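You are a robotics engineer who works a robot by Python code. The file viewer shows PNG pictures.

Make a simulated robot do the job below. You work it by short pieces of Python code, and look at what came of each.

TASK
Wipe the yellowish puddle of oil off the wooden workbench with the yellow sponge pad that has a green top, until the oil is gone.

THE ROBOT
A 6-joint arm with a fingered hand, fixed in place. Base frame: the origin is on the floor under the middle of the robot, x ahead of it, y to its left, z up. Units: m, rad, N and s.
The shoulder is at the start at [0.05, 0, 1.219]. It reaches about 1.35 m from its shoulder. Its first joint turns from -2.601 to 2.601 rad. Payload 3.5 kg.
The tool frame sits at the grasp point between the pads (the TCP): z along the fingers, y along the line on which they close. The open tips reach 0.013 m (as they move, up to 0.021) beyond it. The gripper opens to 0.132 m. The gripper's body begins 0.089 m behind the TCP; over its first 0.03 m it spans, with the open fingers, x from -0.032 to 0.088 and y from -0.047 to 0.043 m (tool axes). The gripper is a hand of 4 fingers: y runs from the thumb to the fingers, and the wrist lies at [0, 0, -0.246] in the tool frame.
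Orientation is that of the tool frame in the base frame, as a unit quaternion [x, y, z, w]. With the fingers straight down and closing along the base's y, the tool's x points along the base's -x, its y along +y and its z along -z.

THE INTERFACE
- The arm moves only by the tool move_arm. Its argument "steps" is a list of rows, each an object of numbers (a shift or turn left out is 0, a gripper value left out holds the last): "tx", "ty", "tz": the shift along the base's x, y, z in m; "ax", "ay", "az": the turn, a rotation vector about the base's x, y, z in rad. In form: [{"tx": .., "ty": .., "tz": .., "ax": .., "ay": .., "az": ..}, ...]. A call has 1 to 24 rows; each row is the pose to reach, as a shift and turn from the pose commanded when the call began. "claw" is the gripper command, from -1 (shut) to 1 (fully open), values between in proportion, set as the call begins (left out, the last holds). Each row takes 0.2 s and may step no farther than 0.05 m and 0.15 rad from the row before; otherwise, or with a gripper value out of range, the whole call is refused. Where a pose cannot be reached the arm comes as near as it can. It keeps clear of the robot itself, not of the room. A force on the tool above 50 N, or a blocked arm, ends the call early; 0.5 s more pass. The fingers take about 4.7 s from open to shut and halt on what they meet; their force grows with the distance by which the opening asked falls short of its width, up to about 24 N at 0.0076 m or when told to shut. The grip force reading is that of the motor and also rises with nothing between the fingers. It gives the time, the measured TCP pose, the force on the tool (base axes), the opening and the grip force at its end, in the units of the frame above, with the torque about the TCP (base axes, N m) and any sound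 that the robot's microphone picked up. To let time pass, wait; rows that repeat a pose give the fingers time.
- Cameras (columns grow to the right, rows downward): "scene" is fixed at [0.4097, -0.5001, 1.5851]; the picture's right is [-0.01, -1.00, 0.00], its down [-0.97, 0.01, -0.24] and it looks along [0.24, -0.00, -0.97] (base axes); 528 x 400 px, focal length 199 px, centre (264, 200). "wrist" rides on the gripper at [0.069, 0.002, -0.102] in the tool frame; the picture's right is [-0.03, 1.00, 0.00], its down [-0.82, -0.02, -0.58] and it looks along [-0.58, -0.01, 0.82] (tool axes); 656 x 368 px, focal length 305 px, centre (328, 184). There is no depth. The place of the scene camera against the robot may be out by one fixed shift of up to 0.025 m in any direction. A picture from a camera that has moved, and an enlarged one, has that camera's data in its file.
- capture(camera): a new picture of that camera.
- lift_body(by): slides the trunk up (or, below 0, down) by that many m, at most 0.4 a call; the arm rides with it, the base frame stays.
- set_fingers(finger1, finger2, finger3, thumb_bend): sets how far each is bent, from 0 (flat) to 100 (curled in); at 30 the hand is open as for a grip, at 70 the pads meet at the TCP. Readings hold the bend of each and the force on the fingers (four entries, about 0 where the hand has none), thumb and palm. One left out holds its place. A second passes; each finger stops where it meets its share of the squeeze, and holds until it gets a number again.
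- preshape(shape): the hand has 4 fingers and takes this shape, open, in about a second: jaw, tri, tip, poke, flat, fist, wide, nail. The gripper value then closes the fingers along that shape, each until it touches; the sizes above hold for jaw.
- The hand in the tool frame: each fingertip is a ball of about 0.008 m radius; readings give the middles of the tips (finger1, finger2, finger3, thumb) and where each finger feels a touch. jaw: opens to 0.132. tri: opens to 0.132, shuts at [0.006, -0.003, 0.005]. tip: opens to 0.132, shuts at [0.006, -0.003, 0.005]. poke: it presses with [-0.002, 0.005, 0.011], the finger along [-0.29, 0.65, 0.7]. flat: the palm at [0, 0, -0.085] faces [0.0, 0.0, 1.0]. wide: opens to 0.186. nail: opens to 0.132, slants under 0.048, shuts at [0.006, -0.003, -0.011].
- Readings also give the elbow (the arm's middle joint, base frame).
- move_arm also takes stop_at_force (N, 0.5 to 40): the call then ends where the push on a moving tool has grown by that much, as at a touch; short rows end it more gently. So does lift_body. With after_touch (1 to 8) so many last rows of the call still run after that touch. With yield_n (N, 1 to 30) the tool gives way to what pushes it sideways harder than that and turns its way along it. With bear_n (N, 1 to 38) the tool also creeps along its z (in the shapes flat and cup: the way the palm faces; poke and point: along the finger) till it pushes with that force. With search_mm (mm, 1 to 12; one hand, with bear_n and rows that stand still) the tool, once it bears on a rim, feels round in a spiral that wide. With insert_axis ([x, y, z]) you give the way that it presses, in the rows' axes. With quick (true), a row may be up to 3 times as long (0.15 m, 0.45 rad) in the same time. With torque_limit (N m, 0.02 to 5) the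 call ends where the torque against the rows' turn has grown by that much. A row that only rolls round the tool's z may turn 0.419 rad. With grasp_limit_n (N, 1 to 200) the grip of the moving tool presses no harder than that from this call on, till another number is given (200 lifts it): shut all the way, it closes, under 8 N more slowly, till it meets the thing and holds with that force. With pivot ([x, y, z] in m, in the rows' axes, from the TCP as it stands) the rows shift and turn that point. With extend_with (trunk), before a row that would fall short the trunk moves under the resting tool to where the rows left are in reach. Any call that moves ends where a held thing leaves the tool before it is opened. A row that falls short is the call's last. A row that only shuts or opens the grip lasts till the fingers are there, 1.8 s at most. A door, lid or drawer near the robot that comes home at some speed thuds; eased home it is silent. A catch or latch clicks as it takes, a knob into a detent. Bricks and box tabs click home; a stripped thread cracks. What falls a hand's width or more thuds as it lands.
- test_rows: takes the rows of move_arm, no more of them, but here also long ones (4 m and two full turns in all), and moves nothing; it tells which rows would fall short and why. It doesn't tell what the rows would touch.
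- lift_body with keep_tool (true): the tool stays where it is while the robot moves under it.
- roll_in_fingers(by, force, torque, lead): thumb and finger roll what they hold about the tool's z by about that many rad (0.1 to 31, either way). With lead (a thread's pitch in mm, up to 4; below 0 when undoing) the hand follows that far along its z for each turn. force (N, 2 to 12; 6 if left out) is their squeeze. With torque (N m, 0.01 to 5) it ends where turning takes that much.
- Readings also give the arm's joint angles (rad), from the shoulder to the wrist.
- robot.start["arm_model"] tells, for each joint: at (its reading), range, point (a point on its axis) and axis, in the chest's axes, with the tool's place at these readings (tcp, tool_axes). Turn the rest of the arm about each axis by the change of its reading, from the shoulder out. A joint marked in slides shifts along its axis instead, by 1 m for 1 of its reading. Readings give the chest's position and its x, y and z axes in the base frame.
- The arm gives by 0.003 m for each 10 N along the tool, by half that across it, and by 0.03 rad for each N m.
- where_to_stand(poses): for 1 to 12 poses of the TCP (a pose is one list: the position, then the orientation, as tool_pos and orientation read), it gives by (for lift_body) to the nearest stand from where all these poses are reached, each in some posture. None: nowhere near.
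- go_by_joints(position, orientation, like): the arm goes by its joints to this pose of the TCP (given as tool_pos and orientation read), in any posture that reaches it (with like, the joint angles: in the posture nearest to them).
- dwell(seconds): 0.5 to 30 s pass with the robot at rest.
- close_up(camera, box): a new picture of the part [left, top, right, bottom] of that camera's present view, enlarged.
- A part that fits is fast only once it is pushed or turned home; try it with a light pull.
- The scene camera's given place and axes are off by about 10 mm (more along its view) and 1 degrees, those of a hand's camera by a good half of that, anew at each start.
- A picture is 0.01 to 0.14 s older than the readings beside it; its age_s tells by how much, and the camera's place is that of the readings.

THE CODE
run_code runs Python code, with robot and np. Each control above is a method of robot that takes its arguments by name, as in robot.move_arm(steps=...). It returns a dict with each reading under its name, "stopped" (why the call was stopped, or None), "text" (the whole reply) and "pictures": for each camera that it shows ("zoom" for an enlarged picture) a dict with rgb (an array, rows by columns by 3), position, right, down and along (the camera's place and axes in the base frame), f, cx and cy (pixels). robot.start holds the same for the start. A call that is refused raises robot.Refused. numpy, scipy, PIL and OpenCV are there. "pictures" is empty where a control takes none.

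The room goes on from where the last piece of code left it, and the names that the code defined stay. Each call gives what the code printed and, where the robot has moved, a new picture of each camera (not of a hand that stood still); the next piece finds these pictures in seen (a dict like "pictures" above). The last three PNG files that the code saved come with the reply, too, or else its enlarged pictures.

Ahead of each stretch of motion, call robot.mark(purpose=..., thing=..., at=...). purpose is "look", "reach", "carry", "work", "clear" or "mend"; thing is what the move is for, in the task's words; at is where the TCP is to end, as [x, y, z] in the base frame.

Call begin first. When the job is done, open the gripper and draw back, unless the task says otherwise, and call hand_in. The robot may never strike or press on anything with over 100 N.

Request:
begin()

```text
The code runs in /workdir/runs/start0.
clock: 0.0
tool_pos: [0.9291, -0.2539, 0.9721]
orientation: [0.0, 1.0, 0.0, 0.0]
ft_force: [0.4, -0.5, 0.1]
torque: [-0.02, 0.05, -0.02]
finger_gap: 0.1315
gripper_force: 0.0
shape: jaw
bend: [30.0, 30.0, 30.0, 30.0]
finger forces: [0.0, 0.0, 0.1, 0.0, 0.0, 0.1]
fingertips: [[0.0176, 0.0743, 0.0045], [-0.0184, 0.0732, 0.0055], [-0.0179, -0.074, 0.0053], [0.0174, -0.0742, 0.0047]]
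joint angles: [0.281, 0.0, 0.194, 0.243, 0.0, -1.571, -1.852]
elbow: [0.8322, -0.2253, 1.2174]
trunk travel left (down, up): [-0.884, 0.086]
chest position: [0.0004, -0.0, 1.219]
chest axes: [[1.0, 0.0, 0.0], [0.0, 1.0, 0.0], [0.0, 0.0, 1.0]]
at 0 s; pictures: scene, wrist
```

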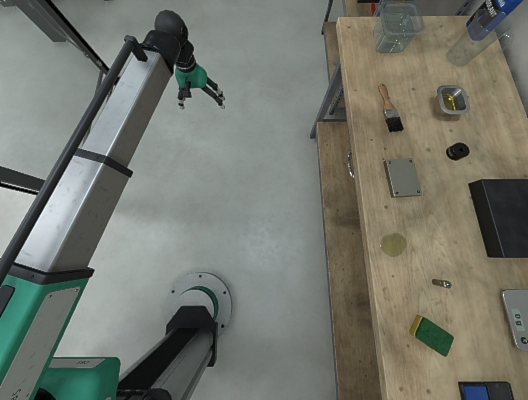

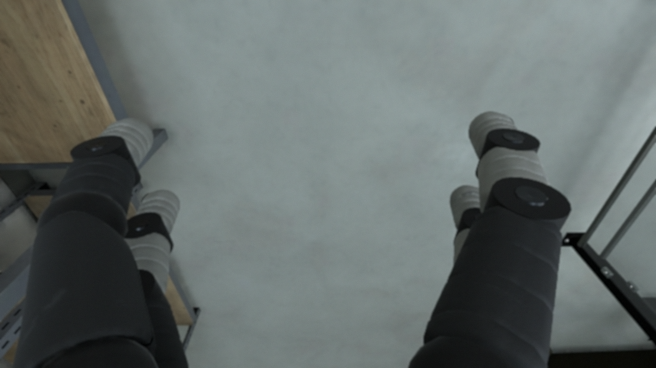

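```python
import json
for k,v in robot.start.items():
    if k!='pictures': print(k, v)
for c,p in robot.start['pictures'].items():
    print(c,{k:v for k,v in p.items() if k!='rgb'})
z1=robot.close_up(camera='scene',box=[350,200,528,400])
z2=robot.close_up(camera='scene',box=[390,295,478,371])
z3=robot.close_up(camera='scene',box=[355,210,443,286])
print(z1['pictures'].keys())
for z in (z1,z2,z3):
    p=z['pictures']['zoom']; print({k:(v if k!='rgb' else v.shape) for k,v in p.items()})
```

```text
stopped None
text clock: 0.0
tool_pos: [0.9291, -0.2539, 0.9721]
orientation: [0.0, 1.0, 0.0, 0.0]
ft_force: [0.4, -0.5, 0.1]
torque: [-0.02, 0.05, -0.02]
finger_gap: 0.1315
gripper_force: 0.0
shape: jaw
bend: [30.0, 30.0, 30.0, 30.0]
finger forces: [0.0, 0.0, 0.1, 0.0, 0.0, 0.1]
fingertips: [[0.0176, 0.0743, 0.0045], [-0.0184, 0.0732, 0.0055], [-0.0179, -0.074, 0.0053], [0.0174, -0.0742, 0.0047]]
joint angles: [0.281, 0.0, 0.194, 0.243, 0.0, -1.571, -1.852]
elbow: [0.8322, -0.2253, 1.2174]
trunk travel left (down, up): [-0.884, 0.086]
chest position: [0.0004, -0.0, 1.219]
chest axes: [[1.0, 0.0, 0.0], [0.0, 1.0, 0.0], [0.0, 0.0, 1.0]]
clock 0.0
tool_pos [0.9291, -0.2539, 0.9721]
orientation [0.0, 1.0, 0.0, 0.0]
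ft_force [0.4, -0.5, 0.1]
torque [-0.02, 0.05, -0.02]
finger_gap 0.1315
gripper_force 0.0
shape jaw
bend [30.0, 30.0, 30.0, 30.0]
finger forces [0.0, 0.0, 0.1, 0.0, 0.0, 0.1]
fingertips [[0.0176, 0.0743, 0.0045], [-0.0184, 0.0732, 0.0055], [-0.0179, -0.074, 0.0053], [0.0174, -0.0742, 0.0047]]
joint angles [0.281, 0.0, 0.194, 0.243, 0.0, -1.571, -1.852]
elbow [0.8322, -0.2253, 1.2174]
trunk travel left (down, up) [-0.884, 0.086]
chest position [0.0004, -0.0, 1.219]
chest axes [[1.0, 0.0, 0.0], [0.0, 1.0, 0.0], [0.0, 0.0, 1.0]]
arm_model {'at': [0.281, 0.00017, 0.19286, 0.24243, -0.00017, -1.5708, -1.85162], 'range': [[-2.56563, 2.56563], [0.0, 0.0], [0.0, 0.31416], [0.0, 0.31416], [-2.86234, 2.86234], [-2.00713, 2.00713], [-3.00197, 3.00197]], 'point': [[0.05, 0.0, -0.11], [0.05, 0.0, 0.0], [0.5813, -0.1533, 0.0], [0.8333, -0.2261, 0.0], [0.8333, -0.2261, 0.0], [0.9294, -0.2538, 0.0], [0.9294, -0.2538, -0.065]], 'axis': [[0.0, 0.0, -1.0], [0.0, 0.0, 0.0], [0.9608, -0.2773, 0.0], [0.9608, -0.2773, 0.0], [0.9608, -0.2773, 0.0], [-0.2773, -0.9608, 0.0001], [0.0, -0.0001, -1.0]], 'slides': [False, False, True, True, False, False, False], 'tcp': [0.9294, -0.2538, -0.2463], 'tool_axes': [[-1.0, 0.0001, 0.0], [0.0, 1.0, -0.0001], [0.0, -0.0001, -1.0]]}
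scene {'position': array([ 0.4097, -0.5001,  1.5851]), 'right': array([-0.012 , -0.9999,  0.    ]), 'down': array([-0.9701,  0.0116, -0.2423]), 'along': array([ 0.2422, -0.0029, -0.9702]), 'f': 199.2, 'cx': 264.0, 'cy': 200.0, 'age_s': 0.023}
wrist {'position': array([ 0.8603, -0.2528,  1.0743]), 'right': array([ 2.590e-02,  9.997e-01, -5.000e-04]), 'down': array([ 0.8157, -0.0209,  0.5782]), 'along': array([ 0.578 , -0.0153, -0.8159]), 'f': 305.4, 'cx': 328.0, 'cy': 184.0, 'age_s': 0.042}
dict_keys(['zoom'])
{'position': array([ 0.4097, -0.5001,  1.5851]), 'right': array([-0.012 , -0.9999,  0.    ]), 'down': array([-0.9701,  0.0116, -0.2423]), 'along': array([ 0.2422, -0.0029, -0.9702]), 'f': 398.4, 'cx': 0.0, 'cy': 0.0, 'age_s': 0.023, 'rgb': (400, 528, 3)}
{'position': array([ 0.4097, -0.5001,  1.5851]), 'right': array([-0.012 , -0.9999,  0.    ]), 'down': array([-0.9701,  0.0116, -0.2423]), 'along': array([ 0.2422, -0.0029, -0.9702]), 'f': 1048.4, 'cx': -630.7, 'cy': -500.0, 'age_s': 0.023, 'rgb': (400, 528, 3)}
{'position': array([ 0.4097, -0.5001,  1.5851]), 'right': array([-0.012 , -0.9999,  0.    ]), 'down': array([-0.9701,  0.0116, -0.2423]), 'along': array([ 0.2422, -0.0029, -0.9702]), 'f': 1048.4, 'cx': -446.5, 'cy': -52.6, 'age_s': 0.023, 'rgb': (400, 528, 3)}
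at 0 s; pictures: 002_zoom.png, 003_zoom.png, 004_zoom.png
```

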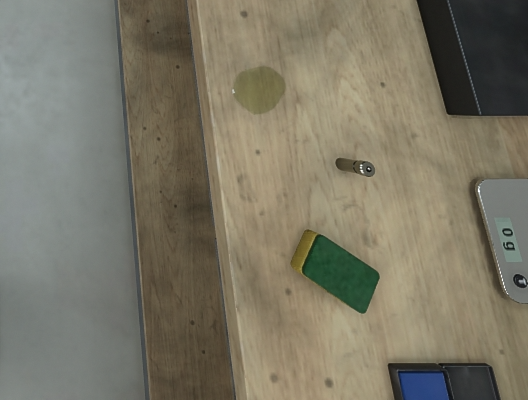

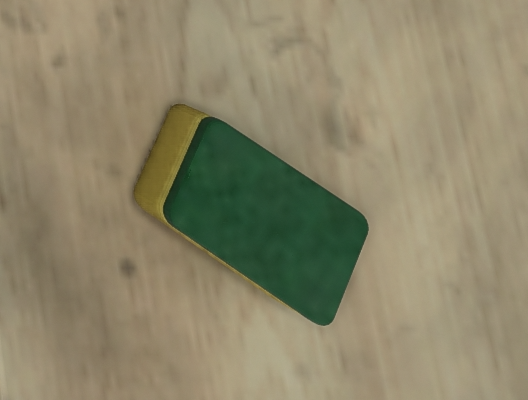

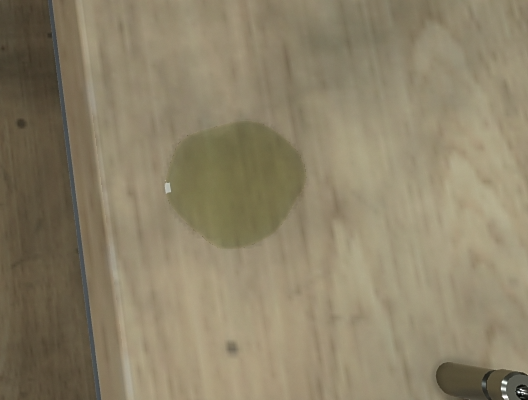

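```python
from PIL import Image
S=robot.start['pictures']['scene']; W0=robot.start['pictures']['wrist']
def ray(p,u,v):
    d=np.array(p['along'])+np.array(p['right'])*(u-p['cx'])/p['f']+np.array(p['down'])*(v-p['cy'])/p['f']
    return np.array(p['position']),d/np.linalg.norm(d)
def onz(p,u,v,z):
    o,d=ray(p,u,v); return o+d*(z-o[2])/d[2]
def proj(p,X):
    r=np.array(X)-p['position']; a=r@p['along']
    return np.array([p['cx']+p['f']*(r@p['right'])/a,p['cy']+p['f']*(r@p['down'])/a])
def tri(obs):
    A=np.zeros((3,3));b=np.zeros(3)
    for p,u,v in obs:
        o,d=ray(p,u,v);M=np.eye(3)-np.outer(d,d);A+=M;b+=M@o
    X=np.linalg.solve(A,b)
    return X,[np.round(proj(p,X)-[u,v],1) for p,u,v in obs]
np.set_printoptions(precision=4,suppress=True)
print('foot',onz(S,311,137,0),onz(W0,165,134,0))
Z2=z2['pictures']['zoom'];Z3=z3['pictures']['zoom']
for z in (0.7,0.75,0.8,0.85,0.9,0.95):
    a=onz(Z2,207,112,z+.03);b=onz(Z2,373,220,z+.03);c=onz(Z2,329,330,z+.03);d=onz(Z2,160,217,z+.03)
    print(z,'corner',onz(S,337,17,z),'edge',onz(S,381,399,z),'pud',onz(S,393,245,z),'sp',(a+b+c+d)/4,np.linalg.norm(a-b),np.linalg.norm(b-c))
a=robot.close_up(camera='scene',box=[290,0,440,150])
b=robot.close_up(camera='wrist',box=[0,90,330,368])
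c=robot.close_up(camera='scene',box=[400,250,488,316])
```

```text
foot [ 1.3786 -0.9303  0.    ] [ 1.3685 -0.8965  0.    ]
0.7 corner [ 1.7463 -0.95    0.7   ] edge [-0.1262 -0.9226  0.7   ] pud [ 0.4229 -1.0595  0.7   ] sp [ 0.0839 -1.1403  0.73  ] 0.1265558020844877 0.08239503246518012
0.75 corner [ 1.6708 -0.9246  0.75  ] edge [-0.0959 -0.8987  0.75  ] pud [ 0.4221 -1.0279  0.75  ] sp [ 0.1029 -1.1029  0.78  ] 0.11915574348990886 0.07757717300633443
0.8 corner [ 1.5953 -0.8991  0.8   ] edge [-0.0656 -0.8748  0.8   ] pud [ 0.4214 -0.9963  0.8   ] sp [ 0.122  -1.0654  0.83  ] 0.11175568489532971 0.07275931354748846
0.85 corner [ 1.5198 -0.8737  0.85  ] edge [-0.0354 -0.851   0.85  ] pud [ 0.4207 -0.9647  0.85  ] sp [ 0.141 -1.028  0.88 ] 0.1043556263007511 0.067941454088643
0.9 corner [ 1.4443 -0.8483  0.9   ] edge [-0.0051 -0.8271  0.9   ] pud [ 0.4199 -0.9331  0.9   ] sp [ 0.1601 -0.9906  0.93  ] 0.0969555677061721 0.06312359462979696
0.95 corner [ 1.3688 -0.8229  0.95  ] edge [ 0.0252 -0.8032  0.95  ] pud [ 0.4192 -0.9015  0.95  ] sp [ 0.1791 -0.9531  0.98  ] 0.08955550911159331 0.05830573517095139
at 0 s; pictures: 005_zoom.png, 006_zoom.png, 007_zoom.png
```

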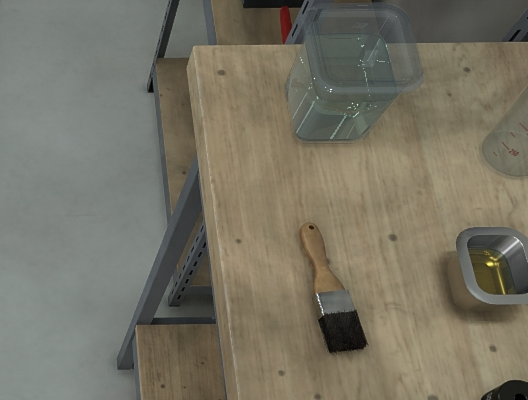

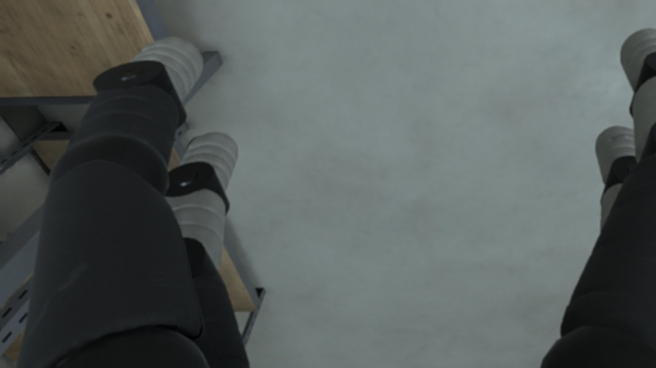

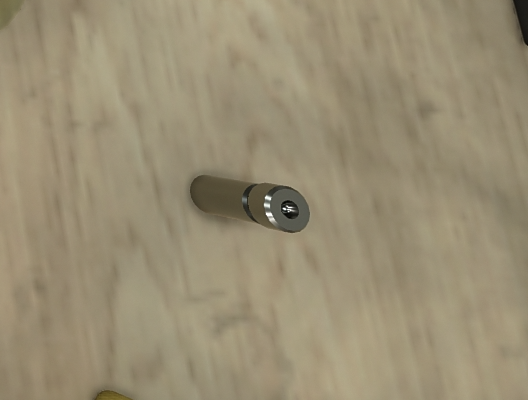

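```python
from scipy.spatial.transform import Rotation as Rot
def row(d,yaw=0): return dict(tx=float(d[0]),ty=float(d[1]),tz=float(d[2]),az=float(yaw))
p0=np.array(robot.start['tool_pos'])
def ease(n):
    t=np.arange(1,n+1)/n
    v=np.minimum(1,np.minimum((np.arange(n)+.7)/3,(n-np.arange(n)-.3)/3))
    return np.cumsum(v)/v.sum()
for z in (1.0,1.02,1.05):
    goal=np.array([0.30,-0.76,z]); yaw=-1.85
    rows=[row((goal-p0)*s,yaw*s) for s in ease(22)]
    print(z,robot.test_rows(steps=rows)['text'])
def wristcam(pos,yaw):
    R=Rot.from_rotvec([0,0,yaw]).as_matrix()
    return dict(position=np.array(pos)+R@(W0['position']-p0),right=R@W0['right'],down=R@W0['down'],along=R@W0['along'],f=W0['f'],cx=328,cy=184)
for g,yaw in (([.30,-.76,1.04],-1.85),([.33,-.76,1.04],-1.7),([.30,-.78,1.04],-1.7)):
    c=wristcam(g,yaw)
    for z in (.85,.9):
        print(g,yaw,z,[proj(c,onz(S,u,v,z)).round() for u,v in ((393,245),(428,333),(434,282))])
```

```text
1.0 would fall short: row 4, 5, 6, 7, 8, 9, 10, 11, 12, 13, 14, 15, 16, 17, 18, 19, 20, 21, 22 (row 4: the arm can't take that pose from this posture; short by 0.042 m and 0.087 rad; no clear posture reaches the last pose from here; with extend_with the robot looks for a place from which the rows are in reach)
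fingertips at the last pose, as now bent (base frame): [[0.376, -0.763, 0.996], [0.366, -0.798, 0.996], [0.224, -0.757, 0.996], [0.234, -0.722, 0.996]]
1.02 would fall short: row 3, 4, 5, 6, 7, 8, 9, 10, 11, 12, 13, 14, 15, 16, 17, 18, 19, 20, 21, 22 (row 3: the arm can't take that pose from this posture; short by 0.038 m and 0.087 rad; no clear posture reaches the last pose from here; with extend_with the robot looks for a place from which the rows are in reach)
fingertips at the last pose, as now bent (base frame): [[0.376, -0.763, 1.016], [0.366, -0.798, 1.016], [0.224, -0.757, 1.016], [0.234, -0.722, 1.016]]
1.05 would fall short: row 2, 3, 4, 5, 6, 7, 8, 9, 10, 11, 12, 13, 14, 15, 16, 17, 18, 19, 20, 21, 22 (row 2: the arm can't take that pose from this posture; short by 0.012 m and 0.035 rad; no clear posture reaches the last pose from here; with extend_with the robot looks for a place from which the rows are in reach)
fingertips at the last pose, as now bent (base frame): [[0.376, -0.763, 1.046], [0.366, -0.798, 1.046], [0.224, -0.757, 1.046], [0.234, -0.722, 1.046]]
[0.3, -0.76, 1.04] -1.85 0.85 [array([474., 198.]), array([281., 276.]), array([390., 278.])]
[0.3, -0.76, 1.04] -1.85 0.9 [array([492., 205.]), array([278., 288.]), array([397., 291.])]
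[0.33, -0.76, 1.04] -1.7 0.85 [array([424., 216.]), array([230., 272.]), array([339., 285.])]
[0.33, -0.76, 1.04] -1.7 0.9 [array([436., 225.]), array([224., 285.]), array([341., 297.])]
[0.3, -0.78, 1.04] -1.7 0.85 [array([450., 201.]), array([245., 261.]), array([357., 274.])]
[0.3, -0.78, 1.04] -1.7 0.9 [array([467., 208.]), array([241., 272.]), array([363., 286.])]
at 0 s; pictures: scene, wrist
```

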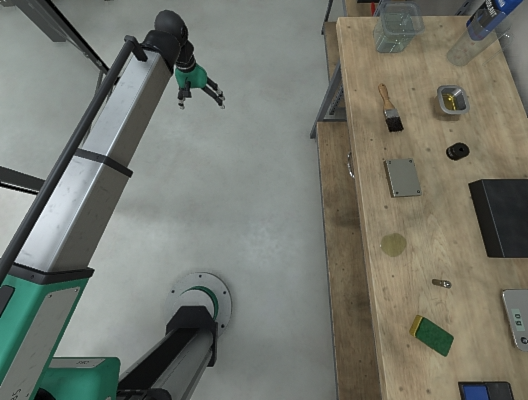

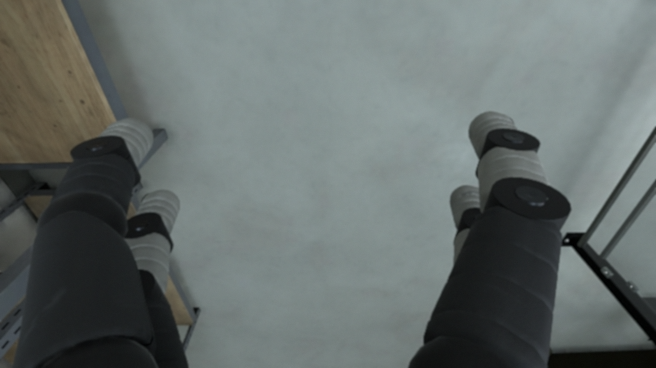

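```python
goal=np.array([0.33,-0.76,p0[2]])
print(robot.test_rows(steps=[row((goal-p0)*s,-1.7*s) for s in ease(22)])['text'])
for dz in (0.002,0.005,0.01,0.03,-0.002,-0.005,-0.01,-0.03,-0.06):
    print(dz,robot.test_rows(steps=[row([0,0,dz])])['text'].split('\n')[0])
print(robot.where_to_stand(poses=[[0.33,-0.76,1.04]+list((Rot.from_rotvec([0,0,-1.7])*Rot.from_quat([0,1,0,0])).as_quat())])['text'])
```

```text
every row is in reach
fingertips at the last pose, as now bent (base frame): [[0.406, -0.752, 0.968], [0.401, -0.787, 0.968], [0.255, -0.768, 0.968], [0.259, -0.733, 0.968]]
0.002 every row is in reach
0.005 would fall short: row 1 (row 1: the arm can't take that pose from this posture; short by 0.005 m and 0.0 rad; no clear posture reaches the last pose from here; with extend_with the robot looks for a place from which the rows are in reach)
0.01 would fall short: row 1 (row 1: the arm can't take that pose from this posture; short by 0.01 m and 0.0 rad; no clear posture reaches the last pose from here; with extend_with the robot looks for a place from which the rows are in reach)
0.03 would fall short: row 1 (row 1: the arm can't take that pose from this posture; short by 0.03 m and 0.0 rad; no clear posture reaches the last pose from here; with extend_with the robot looks for a place from which the rows are in reach)
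-0.002 every row is in reach
-0.005 would fall short: row 1 (row 1: the arm can't take that pose from this posture; short by 0.005 m and 0.0 rad; no clear posture reaches the last pose from here; with extend_with the robot looks for a place from which the rows are in reach)
-0.01 would fall short: row 1 (row 1: the arm can't take that pose from this posture; short by 0.01 m and 0.0 rad; no clear posture reaches the last pose from here; with extend_with the robot looks for a place from which the rows are in reach)
-0.03 would fall short: row 1 (row 1: the arm can't take that pose from this posture; short by 0.03 m and 0.0 rad; no clear posture reaches the last pose from here; with extend_with the robot looks for a place from which the rows are in reach)
-0.06 would fall short: row 1 (row 1: the arm can't take that pose from this posture; short by 0.06 m and 0.0 rad; no clear posture reaches the last pose from here; with extend_with the robot looks for a place from which the rows are in reach)
by: None
at 0 s; pictures: scene, wrist
```

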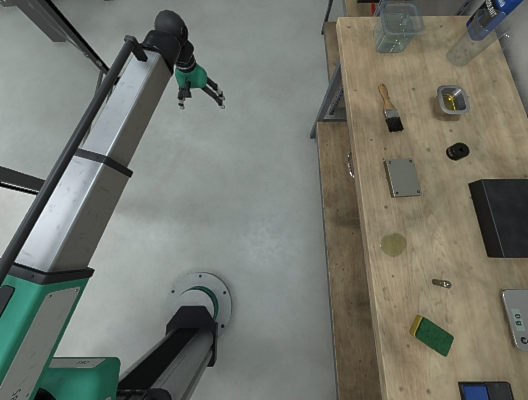

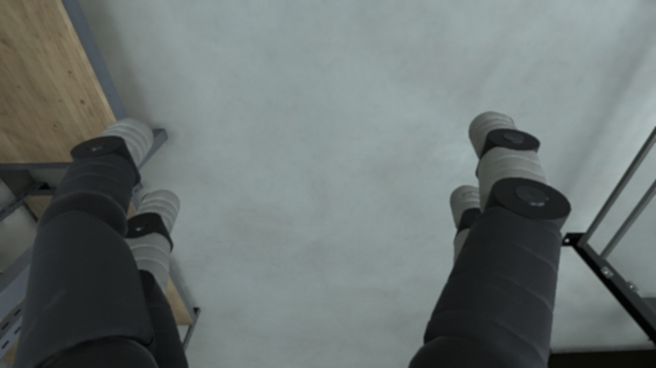

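```python
goal=np.array([0.32,-0.75,p0[2]])
robot.mark(purpose='reach',thing='yellow sponge pad with green top',at=goal.tolist())
r=robot.move_arm(steps=[row((goal-p0)*s,-1.75*s) for s in ease(20)])
print(r['text'])
W1=r['pictures']['wrist'];print({k:v for k,v in W1.items() if k!='rgb'})
```

```text
clock: 4.5
tool_pos: [0.3198, -0.7489, 0.9733]
orientation: [0.768, 0.64, 0.002, -0.001]
ft_force: [0.0, 0.5, 0.7]
torque: [0.02, 0.0, -0.01]
finger_gap: 0.1315
gripper_force: 0.0
shape: jaw
bend: [30.0, 30.0, 30.0, 30.0]
finger forces: [0.1, 0.0, 0.0, 0.0, 0.0, 0.0]
fingertips: [[0.0176, 0.0743, 0.0045], [-0.0184, 0.0732, 0.0055], [-0.0179, -0.074, 0.0053], [0.0174, -0.0742, 0.0047]]
joint angles: [1.225, 0.0, 0.138, 0.18, 0.002, -1.573, -1.045]
elbow: [0.2853, -0.653, 1.2207]
joints allow a turn about the tool's z of: [4.014, -1.92]
trunk travel left (down, up): [-0.884, 0.086]
chest position: [0.0003, 0.0001, 1.219]
chest axes: [[1.0, 0.0, 0.0001], [0.0, 1.0, -0.0001], [-0.0001, 0.0001, 1.0]]
Traceback (most recent call last):
  File "code5", line 5, in <module>
    W1=r['pictures']['wrist'];print({k:v for k,v in W1.items() if k!='rgb'})
       ~~~~~~~~~~~~~^^^^^^^^^
KeyError: 'wrist'
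at 4 s; pictures: scene, wrist
```

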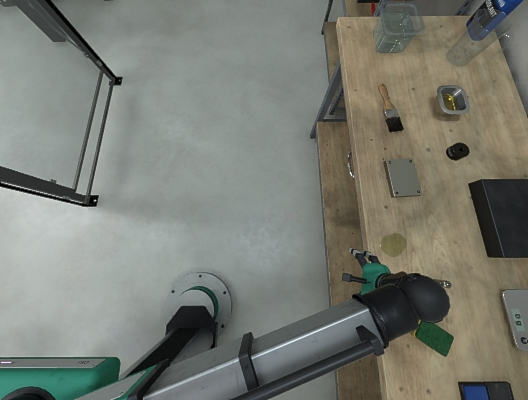

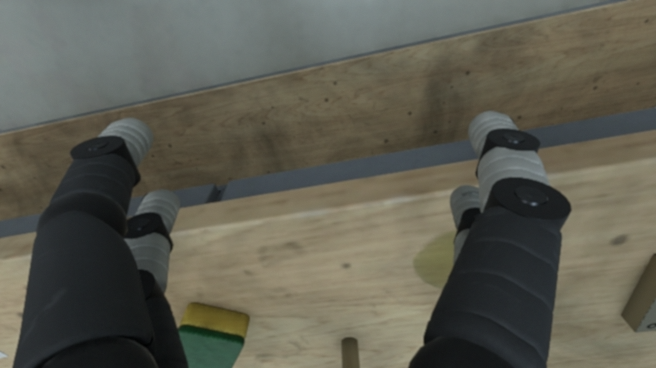

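```python
W1=seen['wrist'];S1=seen['scene']
print({k:v for k,v in W1.items() if k!='rgb'})
A=robot.close_up(camera='wrist',box=[160,240,388,368])['pictures']['zoom']
B=robot.close_up(camera='scene',box=[335,225,441,305])['pictures']['zoom']
Z1=z1['pictures']['zoom']
print('knot',tri([(W1,346,265.5),(Z3,232,348)]))
print('sponge bl',tri([(W1,249,315),(Z2,174,102)]))
print('sponge br',tri([(W1,189,302),(Z2,131,196)]))
R1=Rot.from_quat(r['orientation'])
for t in r['fingertips']:
    X=np.array(r['tool_pos'])+R1.apply(t);print(X,proj(B,X),proj(W1,X))
for t in robot.start['fingertips']:
    X=p0+Rot.from_quat([0,1,0,0]).apply(t);print(X,proj(S,X))
Image.fromarray(S['rgb'][60:130,160:240]).resize((800,700),Image.BICUBIC).save('s0.png')
Image.fromarray(A['rgb']).save('A.png');Image.fromarray(B['rgb']).save('B.png')
```

```text
{'position': array([ 0.3343, -0.6839,  1.0746]), 'right': array([ 0.9788, -0.205 ,  0.0011]), 'down': array([-0.1682, -0.7997,  0.5763]), 'along': array([-0.1172, -0.5643, -0.8173]), 'f': 305.4, 'cx': 328.0, 'cy': 184.0, 'age_s': 0.021}
knot (array([ 0.3082, -0.9425,  0.8569]), [array([ 7.4, -1.4]), array([ 2.2, 13.4])])
sponge bl (array([ 0.1958, -0.9756,  0.8848]), [array([10. ,  2.8]), array([-7.9, 17.5])])
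sponge br (array([ 0.1522, -0.9293,  0.8965]), [array([10.9,  6.2]), array([-15.2,  15. ])])
[ 0.3961 -0.745   0.969 ] [ 54.7334 142.3909] [523.9232 123.6652]
[ 0.3885 -0.7802  0.9678] [114.048  154.7075] [492.0508 198.28  ]
[ 0.2438 -0.7531  0.9678] [ 98.5913 421.7215] [161.8177 204.2342]
[ 0.25   -0.7184  0.9686] [ 36.362  410.8679] [128.9357 133.1147]
[ 0.9115 -0.1796  0.9676] [173.6342 107.7054]
[ 0.9475 -0.1807  0.9666] [175.0174  99.4569]
[ 0.947  -0.3279  0.9668] [215.2231  99.1252]
[ 0.9117 -0.3281  0.9674] [214.7773 107.2751]
at 4 s; pictures: s0.png, A.png, B.png
```

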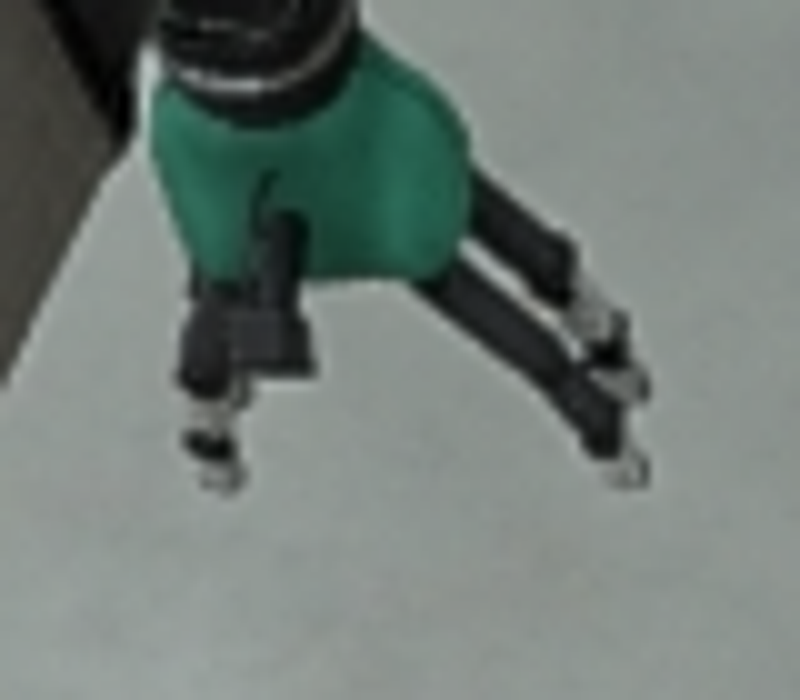

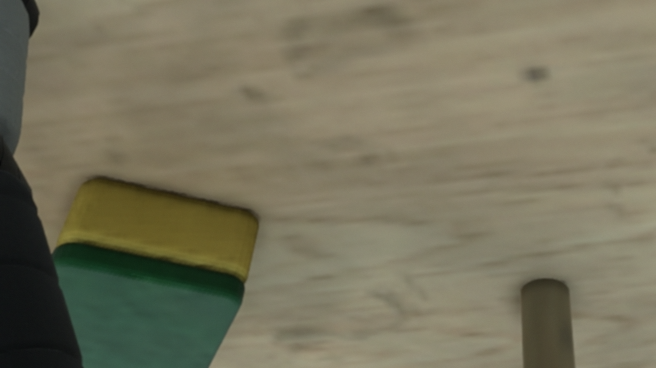

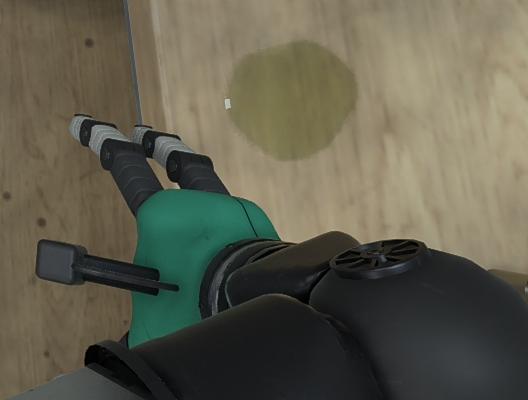

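```python
C=robot.close_up(camera='wrist',box=[60,105,292,235])['pictures']['zoom']
D=robot.close_up(camera='wrist',box=[380,105,612,235])['pictures']['zoom']
E=robot.close_up(camera='wrist',box=[390,200,656,349])['pictures']['zoom']
for p in (A,B,C,D,E): print(p['f'],p['cx'],p['cy'])
```

```text
878.0 483.2 -161.0
992.2 -353.7 -123.8
863.6 757.8 223.6
863.6 -147.0 223.6
753.2 -152.9 -39.2
at 4 s; pictures: 028_zoom.png, 029_zoom.png, 030_zoom.png
```

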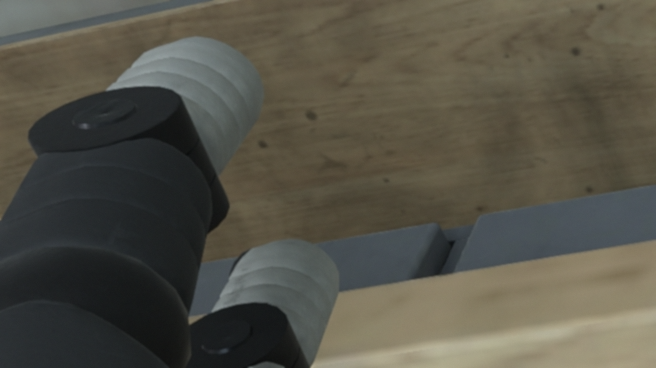

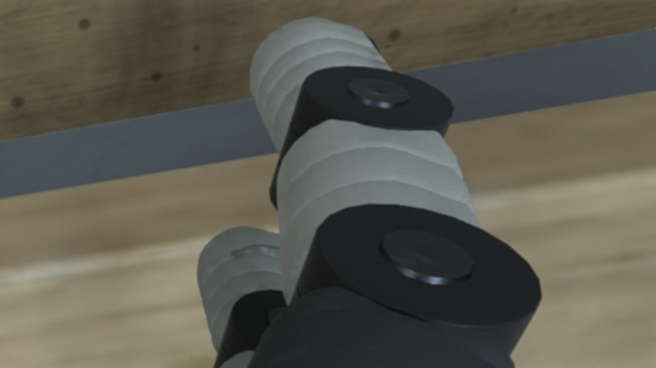

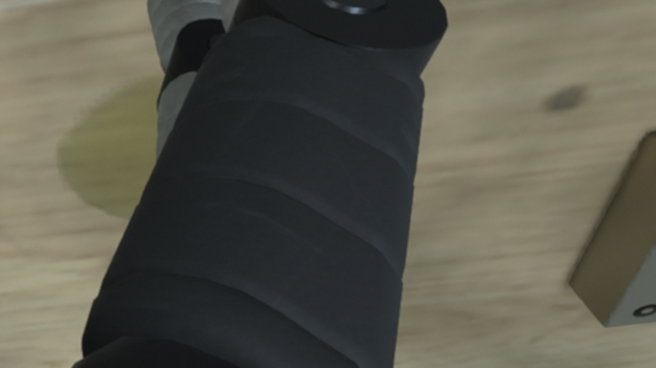

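```python
F=robot.close_up(camera='scene',box=[345,150,451,230])['pictures']['zoom']
G=robot.close_up(camera='scene',box=[422,300,528,380])['pictures']['zoom']
```

```text
at 4 s; pictures: 031_zoom.png, 032_zoom.png
```

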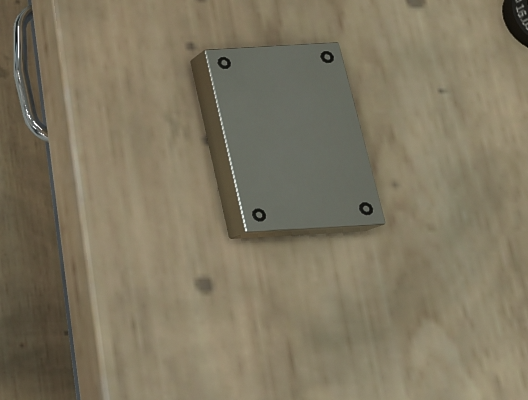

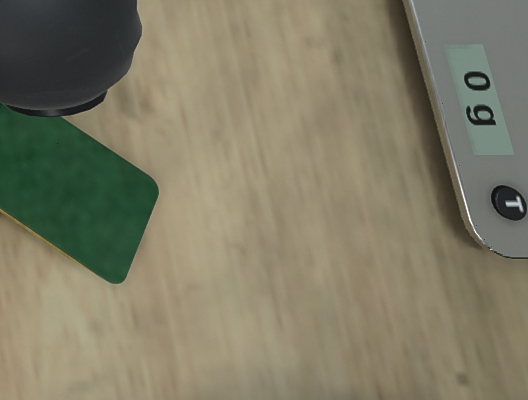

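```python
from scipy.optimize import least_squares
Z7=c['pictures']['zoom'] if 'pictures' in c else None
def corr(p,x):
    M=np.array([p['right'],p['down'],p['along']]).T
    M2=M@Rot.from_rotvec(x[3:6]).as_matrix()
    q=dict(p);q['position']=p['position']+M@x[:3];q['right'],q['down'],q['along']=M2.T
    return q
tips1=[np.array(r['tool_pos'])+R1.apply(t) for t in r['fingertips']]
tips0=[p0+Rot.from_quat([0,1,0,0]).apply(t) for t in r['fingertips']]
known=[('s',B,tips1[0],(81,127),3),('s',B,tips1[1],(142,138),3),
('s',S,tips0[0],(182.2,107),.8),('s',S,tips0[3],(222.7,106.7),.8),('s',S,tips0[2],(222.7,98.3),.8),
('w',D,tips1[0],(315,80),10),('w',D,tips1[1],(248,275),10),('w',C,tips1[2],(288,285),10),('w',C,tips1[3],(198,97),10)]
plane=[[('s',Z3,(232,348),2),('w',A,(537,74),2)],
[('s',F,(204,285),2),('w',E,(565,98),3)],
[('s',F,(229,238),2),('w',E,(568,283),3)],
[('s',Z2,(174,104),5),('w',A,(257,211),5)],
[('s',Z2,(133,196),5),('w',A,(90,177),5)],
[('s',Z2,(58,61),3),('w',A,(252,93),4)]]
free=[[('s',F,(259,215),1.5),('w',E,(646,310),2)],
[('s',F,(246,231),2),('w',E,(606,326),2)]]
floor=[[('s',S,(311,137.5),1),('w',W0,(166,134),2)]]
def fit():
    def res(x):
        cam={'s':x[:6],'w':x[6:12]};h=x[12];k=13
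        e=list(x[:6]/[.015,.015,.02,.012,.012,.012])+list(x[6:12]/[.005,.005,.008,.008,.008,.008])
        for n,p,X,uv,s in known: e+=list((proj(corr(p,cam[n]),X)-uv)/s)
        for grp,zz in ((plane,h),(floor,0),(free,None)):
            for o in grp:
                if zz is None: X=x[k:k+3];k+=3
                else: X=np.r_[x[k:k+2],zz];k+=2
                for n,p,uv,s in o: e+=list((proj(corr(p,cam[n]),X)-uv)/s)
        return np.array(e)
    x0=[0]*12+[.87]
    for o in plane: x0+=list(onz(o[0][1],*o[0][2],.87)[:2])
    for o in floor: x0+=list(onz(o[0][1],*o[0][2],0)[:2])
    for o in free: x0+=list(onz(o[0][1],*o[0][2],.9))
    sol=least_squares(res,x0,x_scale=.01)
    sd=np.sqrt(np.diag(np.linalg.inv(sol.jac.T@sol.jac)))
    print(sol.x[:13],sd[:13]);print(sol.fun.round(1))
    return sol.x
x=fit();xs,xw,H=x[:6],x[6:12],x[12]
def so(p,u,v,z): return onz(corr(p,xs),u,v,z)
def wo(p,u,v,z): return onz(corr(p,xw),u,v,z)
print('pud',[so(Z3,u,v,H) for u,v in((167,188),(304,175),(243,122),(235,247))])
print('edge',so(Z3,90,50,H),so(Z3,128,390,H))
print('sponge bottom',so(Z2,174,101,H),so(Z2,130,198,H))
for t in (.025,.03,.035,.04):
    q=[so(Z2,u,v,H+t) for u,v in ((209,113),(373,220),(329,330),(163,217))];print(t,q,np.mean(q,0),np.linalg.norm(q[0]-q[1]),np.linalg.norm(q[1]-q[2]))
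print('cyl',so(Z1,342,164,H),[so(Z1,368,169,H+t) for t in (.04,.05,.06)])
```

```text
[-0.0605  0.0261 -0.01    0.031   0.0552 -0.0059  0.0096 -0.0001 -0.0106
  0.0231 -0.0189 -0.0885  0.8711] [0.0057 0.0049 0.0021 0.0059 0.0069 0.0027 0.0012 0.0012 0.0014 0.0059
 0.0054 0.0036 0.0037]
[ -4.    1.7  -0.5   2.6   4.6  -0.5   1.9  -0.   -1.3   2.9  -2.4 -11.1
   0.4  -0.9  -1.3  -0.7  -2.2  -0.1  -1.3   1.4  -0.9   2.1   0.8   4.8
  -0.7   4.1  -0.6  -3.1   1.6  -3.2  -5.1  -5.1  -3.2   4.3 -17.1  -4.3
  -4.   15.    8.8   0.7   1.5 -10.    1.   -1.7  -1.1  -0.5   2.8   0.6
   0.8  -3.2   1.2  -0.    0.1  -1.4  -1.8   1.6  -1.7   1.7   3.3   2.
   1.5  -2.5   9.8   6.5   3.5  -5.6]
pud [array([ 0.4105, -0.9036,  0.8711]), array([ 0.4176, -1.0041,  0.8711]), array([ 0.4548, -0.9674,  0.8711]), array([ 0.3705, -0.9443,  0.8711])]
edge [ 0.5073 -0.8646  0.8711] [ 0.2824 -0.8533  0.8711]
sponge bottom [ 0.185  -0.988   0.8711] [ 0.1325 -0.9467  0.8711]
0.025 [array([ 0.1846, -0.9896,  0.8961]), array([ 0.1239, -1.0784,  0.8961]), array([ 0.0695, -1.0348,  0.8961]), array([ 0.1306, -0.9472,  0.8961])] [ 0.1272 -1.0125  0.8961] 0.10753017512467894 0.06976166051242279
0.03 [array([ 0.186 , -0.9856,  0.9011]), array([ 0.1258, -1.0738,  0.9011]), array([ 0.0717, -1.0305,  0.9011]), array([ 0.1324, -0.9436,  0.9011])] [ 0.129  -1.0084  0.9011] 0.10675368247075787 0.06925790036462776
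0.035 [array([ 0.1875, -0.9817,  0.9061]), array([ 0.1277, -1.0692,  0.9061]), array([ 0.074 , -1.0262,  0.9061]), array([ 0.1343, -0.9399,  0.9061])] [ 0.1308 -1.0042  0.9061] 0.1059771898168368 0.06875414021683268
0.04 [array([ 0.1889, -0.9777,  0.9111]), array([ 0.1295, -1.0646,  0.9111]), array([ 0.0763, -1.0219,  0.9111]), array([ 0.1361, -0.9362,  0.9111])] [ 0.1327 -1.0001  0.9111] 0.10520069716291582 0.06825038006903766
cyl [ 0.283  -1.0781  0.8711] [array([ 0.2797, -1.0856,  0.9111]), array([ 0.2812, -1.0761,  0.9211]), array([ 0.2828, -1.0665,  0.9311])]
at 4 s; pictures: none, as the robot has not moved
```

```python
plane[2]=[('s',F,(229,238),2),('w',E,(647,131),4)]
free=[[('s',F,(366,209),1.5),('w',E,(646,310),2)],
[('s',F,(384,224),2),('w',E,(606,326),2)]]
x=fit();xs,xw,H=x[:6],x[6:12],x[12]
def report():
    print('pud',[so(Z3,u,v,H) for u,v in((167,188),(304,175),(243,122),(235,247))])
    print('edge',so(Z3,90,50,H),so(Z3,128,390,H))
    print('sponge bottom',so(Z2,174,101,H),so(Z2,130,198,H))
    for t in (.025,.03,.035,.04):
        q=[so(Z2,u,v,H+t) for u,v in ((209,113),(373,220),(329,330),(163,217))];print(t,q,np.mean(q,0),np.linalg.norm(q[0]-q[1]),np.linalg.norm(q[1]-q[2]))
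    print('cyl',so(Z1,342,164,H),[so(Z1,368,169,H+t) for t in (.04,.05,.06)])
report()
```

```text
[-0.014   0.0094 -0.0115  0.0013 -0.0124 -0.0038  0.0061 -0.0017 -0.0101
 -0.0036 -0.0003 -0.0039  0.899 ] [0.0059 0.0051 0.0021 0.0062 0.0072 0.0027 0.0013 0.0012 0.0013 0.0061
 0.0056 0.0034 0.0034]
[-0.9  0.6 -0.6  0.1 -1.  -0.3  1.2 -0.3 -1.3 -0.5 -0.  -0.5  0.9 -0.3
  0.2  0.3 -0.   0.1 -0.5 -0.2  0.   0.4  0.5 -0.2  0.  -0.5 -0.4 -0.3
  0.1  0.1 -0.2 -0.1 -0.1  0.2 -0.1 -0.3 -0.2 -0.   0.1 -0.  -0.  -0.2
 -0.3 -0.1 -0.1  0.4 -0.2  0.4  0.2  0.  -0.3  0.4  0.3  0.2  0.  -0.1
  0.  -0.1  0.   0.   0.  -0.  -0.1 -0.1 -0.1  0.1]
pud [array([ 0.41  , -0.8723,  0.899 ]), array([ 0.4176, -0.9611,  0.899 ]), array([ 0.4516, -0.9277,  0.899 ]), array([ 0.3733, -0.9098,  0.899 ])]
edge [ 0.4994 -0.8347  0.899 ] [ 0.2892 -0.8307  0.899 ]
sponge bottom [ 0.2012 -0.9544  0.899 ] [ 0.1504 -0.9193  0.899 ]
0.025 [array([ 0.202 , -0.9562,  0.924 ]), array([ 0.1483, -1.0361,  0.924 ]), array([ 0.0956, -0.9999,  0.924 ]), array([ 0.1499, -0.9203,  0.924 ])] [ 0.149  -0.9781  0.924 ] 0.09632197583803513 0.0639120088663363
0.03 [array([ 0.2035, -0.9527,  0.929 ]), array([ 0.1502, -1.032 ,  0.929 ]), array([ 0.0979, -0.9961,  0.929 ]), array([ 0.1518, -0.9171,  0.929 ])] [ 0.1508 -0.9745  0.929 ] 0.09560318977082478 0.06343507656609167
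0.035 [array([ 0.205 , -0.9491,  0.934 ]), array([ 0.152 , -1.0279,  0.934 ]), array([ 0.1002, -0.9922,  0.934 ]), array([ 0.1536, -0.9138,  0.934 ])] [ 0.1527 -0.9708  0.934 ] 0.0948844037036145 0.062958144265847
0.04 [array([ 0.2064, -0.9456,  0.939 ]), array([ 0.1539, -1.0238,  0.939 ]), array([ 0.1024, -0.9884,  0.939 ]), array([ 0.1555, -0.9106,  0.939 ])] [ 0.1546 -0.9671  0.939 ] 0.09416561763640376 0.06248121196560213
cyl [ 0.2948 -1.0303  0.899 ] [array([ 0.2935, -1.0366,  0.939 ]), array([ 0.2951, -1.0282,  0.949 ]), array([ 0.2967, -1.0198,  0.959 ])]
at 4 s; pictures: none, as the robot has not moved
```

```python
cmd=np.array([0.32,-0.75]);cyaw=-1.75
def goto(xy,yaw,n,**kw):
    global cmd,cyaw
    d=np.r_[np.array(xy)-cmd,0]
    rr=robot.move_arm(steps=[row(d*s,(yaw-cyaw)*s) for s in ease(n)],**kw)
    cmd=np.array(xy,float);cyaw=yaw
    return rr
robot.mark(purpose='reach',thing='yellow sponge pad with green top',at=[0.149,-0.978,0.972])
r2=goto([0.149,-0.978],-2.163,10,claw=0.42)
print(r2['text'])
```

```text
clock: 6.9
tool_pos: [0.1489, -0.9773, 0.9729]
orientation: [0.882, 0.47, 0.003, -0.001]
ft_force: [0.5, -0.4, 0.6]
torque: [-0.02, -0.01, 0.0]
finger_gap: 0.0899
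gripper_force: 0.0
shape: jaw
bend: [42.0, 42.0, 42.0, 43.0]
finger forces: [0.0, 0.1, 0.1, 0.0, 0.0, 0.0]
fingertips: [[0.018, 0.0551, 0.0048], [-0.0182, 0.0541, 0.005], [-0.0183, -0.0537, 0.0049], [0.0178, -0.055, 0.0055]]
joint angles: [1.471, 0.0, 0.232, 0.271, 0.005, -1.573, -0.883]
elbow: [0.138, -0.8798, 1.2183]
joints allow a turn about the tool's z of: [3.84, -2.094]
trunk travel left (down, up): [-0.884, 0.086]
chest position: [0.0004, -0.0, 1.219]
chest axes: [[1.0, 0.0, 0.0], [0.0, 1.0, 0.0], [0.0, 0.0, 1.0]]
at 7 s; pictures: scene, wrist
```

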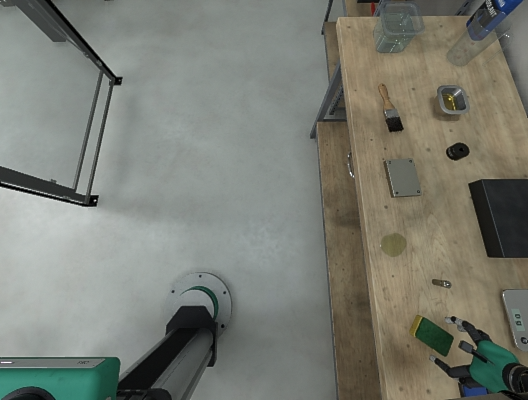

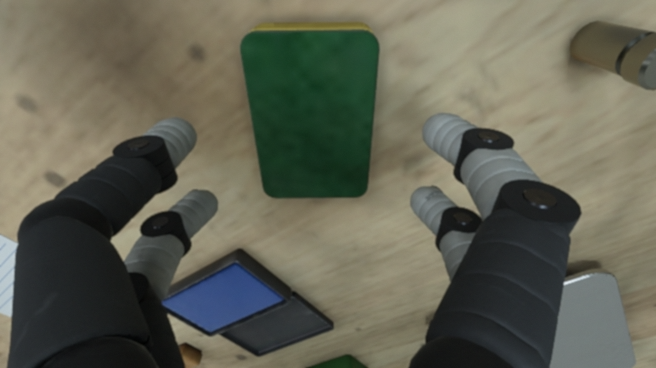

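```python
W2=seen['wrist']
J=robot.close_up(camera='scene',box=[395,300,501,380])['pictures']['zoom']
K=robot.close_up(camera='wrist',box=[130,10,490,212])['pictures']['zoom']
plane.append([('s',Z2,(128,267),2),('w',W2,(197,53),1.5)])
x=fit();xs,xw,H=x[:6],x[6:12],x[12]
R2=Rot.from_quat(r2['orientation']);P2=np.array(r2['tool_pos'])
Q=[]
for uw,us in (((381,30),(209,113)),((367,197),(373,220)),((265,198),(329,330)),((238,31),(163,217))):
    X,e=tri([(corr(W2,xw),*uw),(corr(Z2,xs),*us)]);Q.append(X);print(X,e,R2.inv().apply(X-P2))
print(np.mean(Q,0),R2.inv().apply(np.mean(Q,0)-P2))
for t in r2['fingertips']: print(proj(corr(J,xs),P2+R2.apply(t)),proj(corr(W2,xw),P2+R2.apply(t)))
```

```text
[-0.0149  0.0094 -0.0116  0.0014 -0.0113 -0.0025  0.0063 -0.002  -0.0103
 -0.0055 -0.001  -0.0024  0.9002] [0.0044 0.0038 0.0016 0.0047 0.0058 0.0024 0.0011 0.0011 0.0013 0.0058
 0.0041 0.003  0.0019]
[-1.   0.6 -0.6  0.1 -0.9 -0.2  1.3 -0.4 -1.3 -0.7 -0.1 -0.3  1.1 -0.4
  0.3  0.  -0.1  0.2 -0.6 -0.1 -0.1  0.5  0.4 -0.3 -0.1 -0.6 -0.3 -0.2
  0.1  0.2 -0.2 -0.5 -0.2  0.2 -0.  -0.2 -0.1 -0.   0.2  0.1  0.1 -0.2
 -0.3 -0.3 -0.2  0.4 -0.1  0.1  0.1  0.1 -0.3  0.1  0.1  0.2 -0.3  0.5
  0.4 -0.1 -0.  -0.2 -0.  -0.1  0.1  0.1  0.1 -0.1 -0.1 -0.1 -0.   0. ]
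[ 0.2028 -0.9527  0.9285] [array([-0.5, -0. ]), array([ 0.2, -0.3])] [0.0502 0.031  0.0447]
[ 0.1496 -1.0298  0.9308] [array([ 0.6, -0. ]), array([-0.3,  0.7])] [-0.0435  0.0299  0.0419]
[ 0.099  -0.9919  0.9339] [array([ 0.1, -0.4]), array([0.5, 0.5])] [-0.0402 -0.0333  0.0387]
[ 0.1508 -0.916   0.9299] [array([ 1. , -0.7]), array([0.3, 1.3])] [ 0.0517 -0.0327  0.0433]
[ 0.1506 -0.9726  0.9308] [ 0.0046 -0.0013  0.0421]
[268.6905 101.3628] [447.2428 133.3714]
[330.3821 143.1842] [429.3673 202.2871]
[258.5509 332.7552] [204.3917 206.1026]
[192.3804 290.9654] [179.2239 138.1321]
at 7 s; pictures: 035_zoom.png, 036_zoom.png
```

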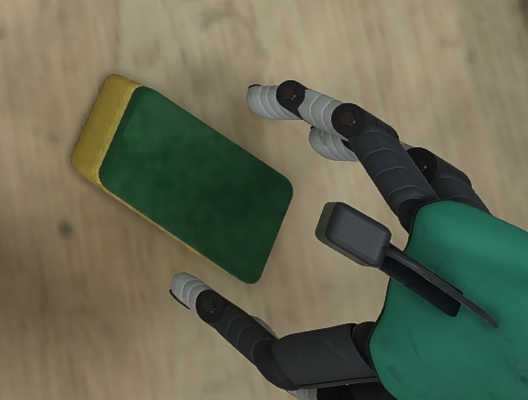

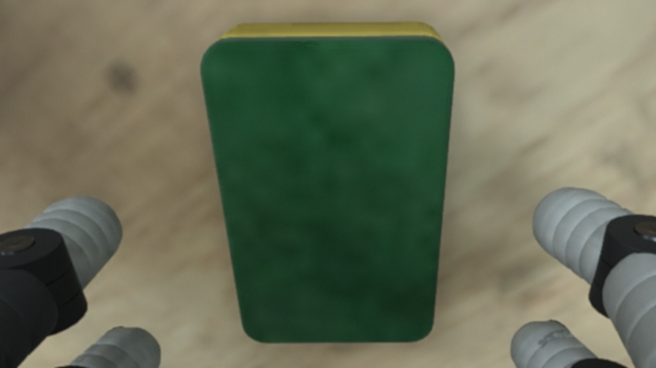

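```python
robot.mark(purpose='reach',thing='yellow sponge pad with green top',at=[0.149,-0.978,0.923])
r3=robot.lift_body(by=-0.05)
print(r3['text'])
if r3['stopped'] is None and abs(r3['ft_force'][2])<3:
    r4=robot.move_arm(steps=[row([0,0,0])],claw=-1,grasp_limit_n=16)
    print(r4['text'])
```

```text
clock: 7.9
tool_pos: [0.1479, -0.9779, 0.9209]
orientation: [0.882, 0.471, 0.002, -0.001]
ft_force: [0.6, 0.3, 0.0]
torque: [-0.01, -0.02, 0.04]
finger_gap: 0.0899
gripper_force: 0.0
shape: jaw
bend: [42.0, 42.0, 42.0, 43.0]
finger forces: [0.0, 0.0, 0.0, 0.0, 0.1, 0.0]
fingertips: [[0.018, 0.0551, 0.0048], [-0.0182, 0.0541, 0.005], [-0.0183, -0.0537, 0.0049], [0.0178, -0.055, 0.0055]]
joint angles: [1.471, 0.0, 0.232, 0.271, 0.003, -1.571, -0.883]
elbow: [0.1395, -0.8776, 1.1693]
trunk travel left (down, up): [-0.834, 0.136]
chest position: [0.0001, -0.0007, 1.1687]
chest axes: [[1.0, 0.0, 0.0], [0.0, 1.0, 0.0001], [0.0, -0.0001, 1.0]]
clock: 13.4
tool_pos: [0.149, -0.9777, 0.9228]
orientation: [0.882, 0.471, 0.001, 0.0]
ft_force: [0.7, -1.0, 2.4]
mean force: [0.22, -0.08, 0.33]
torque: [0.0, 0.04, 0.01]
finger_gap: 0.0583
gripper_force: 0.0
shape: jaw
bend: [62.0, 63.0, 44.0, 47.0]
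finger forces: [0.1, 0.0, 0.0, 0.1, 0.1, 0.1]
fingertips: [[0.0184, 0.0198, 0.0054], [-0.0187, 0.0176, 0.0067], [-0.0174, -0.0516, 0.0051], [0.0182, -0.0481, 0.0049]]
joint angles: [1.471, 0.0, 0.232, 0.271, 0.003, -1.573, -0.883]
elbow: [0.1383, -0.878, 1.1712]
joints allow a turn about the tool's z of: [3.84, -2.094]
trunk travel left (down, up): [-0.834, 0.136]
chest position: [-0.0006, 0.0018, 1.1694]
chest axes: [[1.0, 0.0, 0.0], [0.0, 1.0, -0.0001], [0.0, 0.0001, 1.0]]
at 13 s; pictures: scene, wrist
```

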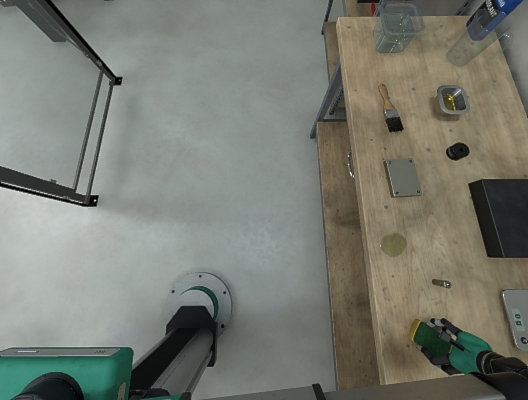

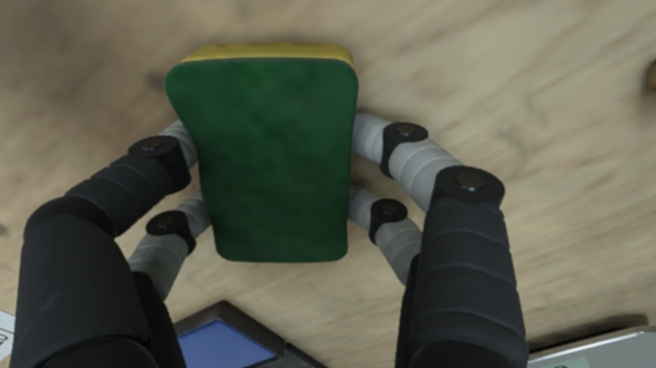

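```python
cc=robot.capture(camera='wrist');print(cc['text'])
r5=robot.dwell(seconds=0.5);print(r5['text'])
J=robot.close_up(camera='scene',box=[395,300,501,380])['pictures']['zoom']
K=robot.close_up(camera='wrist',box=[70,20,510,280])['pictures']['zoom']
```

```text
taken
clock: 13.9
tool_pos: [0.149, -0.9777, 0.9227]
orientation: [0.882, 0.471, 0.001, 0.0]
ft_force: [1.2, 0.2, 0.3]
mean force: [0.44, -0.41, 1.16]
torque: [0.01, 0.02, 0.02]
finger_gap: 0.0573
gripper_force: 6.3
shape: jaw
bend: [64.0, 65.0, 43.0, 47.0]
finger forces: [0.0, 0.0, 0.0, 0.1, 0.0, 0.1]
fingertips: [[0.0175, 0.0159, 0.0071], [-0.0179, 0.0164, 0.0069], [-0.0184, -0.0528, 0.005], [0.0172, -0.0499, 0.0047]]
joint angles: [1.471, 0.0, 0.232, 0.271, 0.003, -1.573, -0.883]
elbow: [0.1383, -0.878, 1.1712]
trunk travel left (down, up): [-0.834, 0.136]
chest position: [-0.0006, 0.0018, 1.1694]
chest axes: [[1.0, 0.0, 0.0], [0.0, 1.0, -0.0001], [0.0, 0.0001, 1.0]]
at 14 s; pictures: scene, wrist, 042_zoom.png, 043_zoom.png
```

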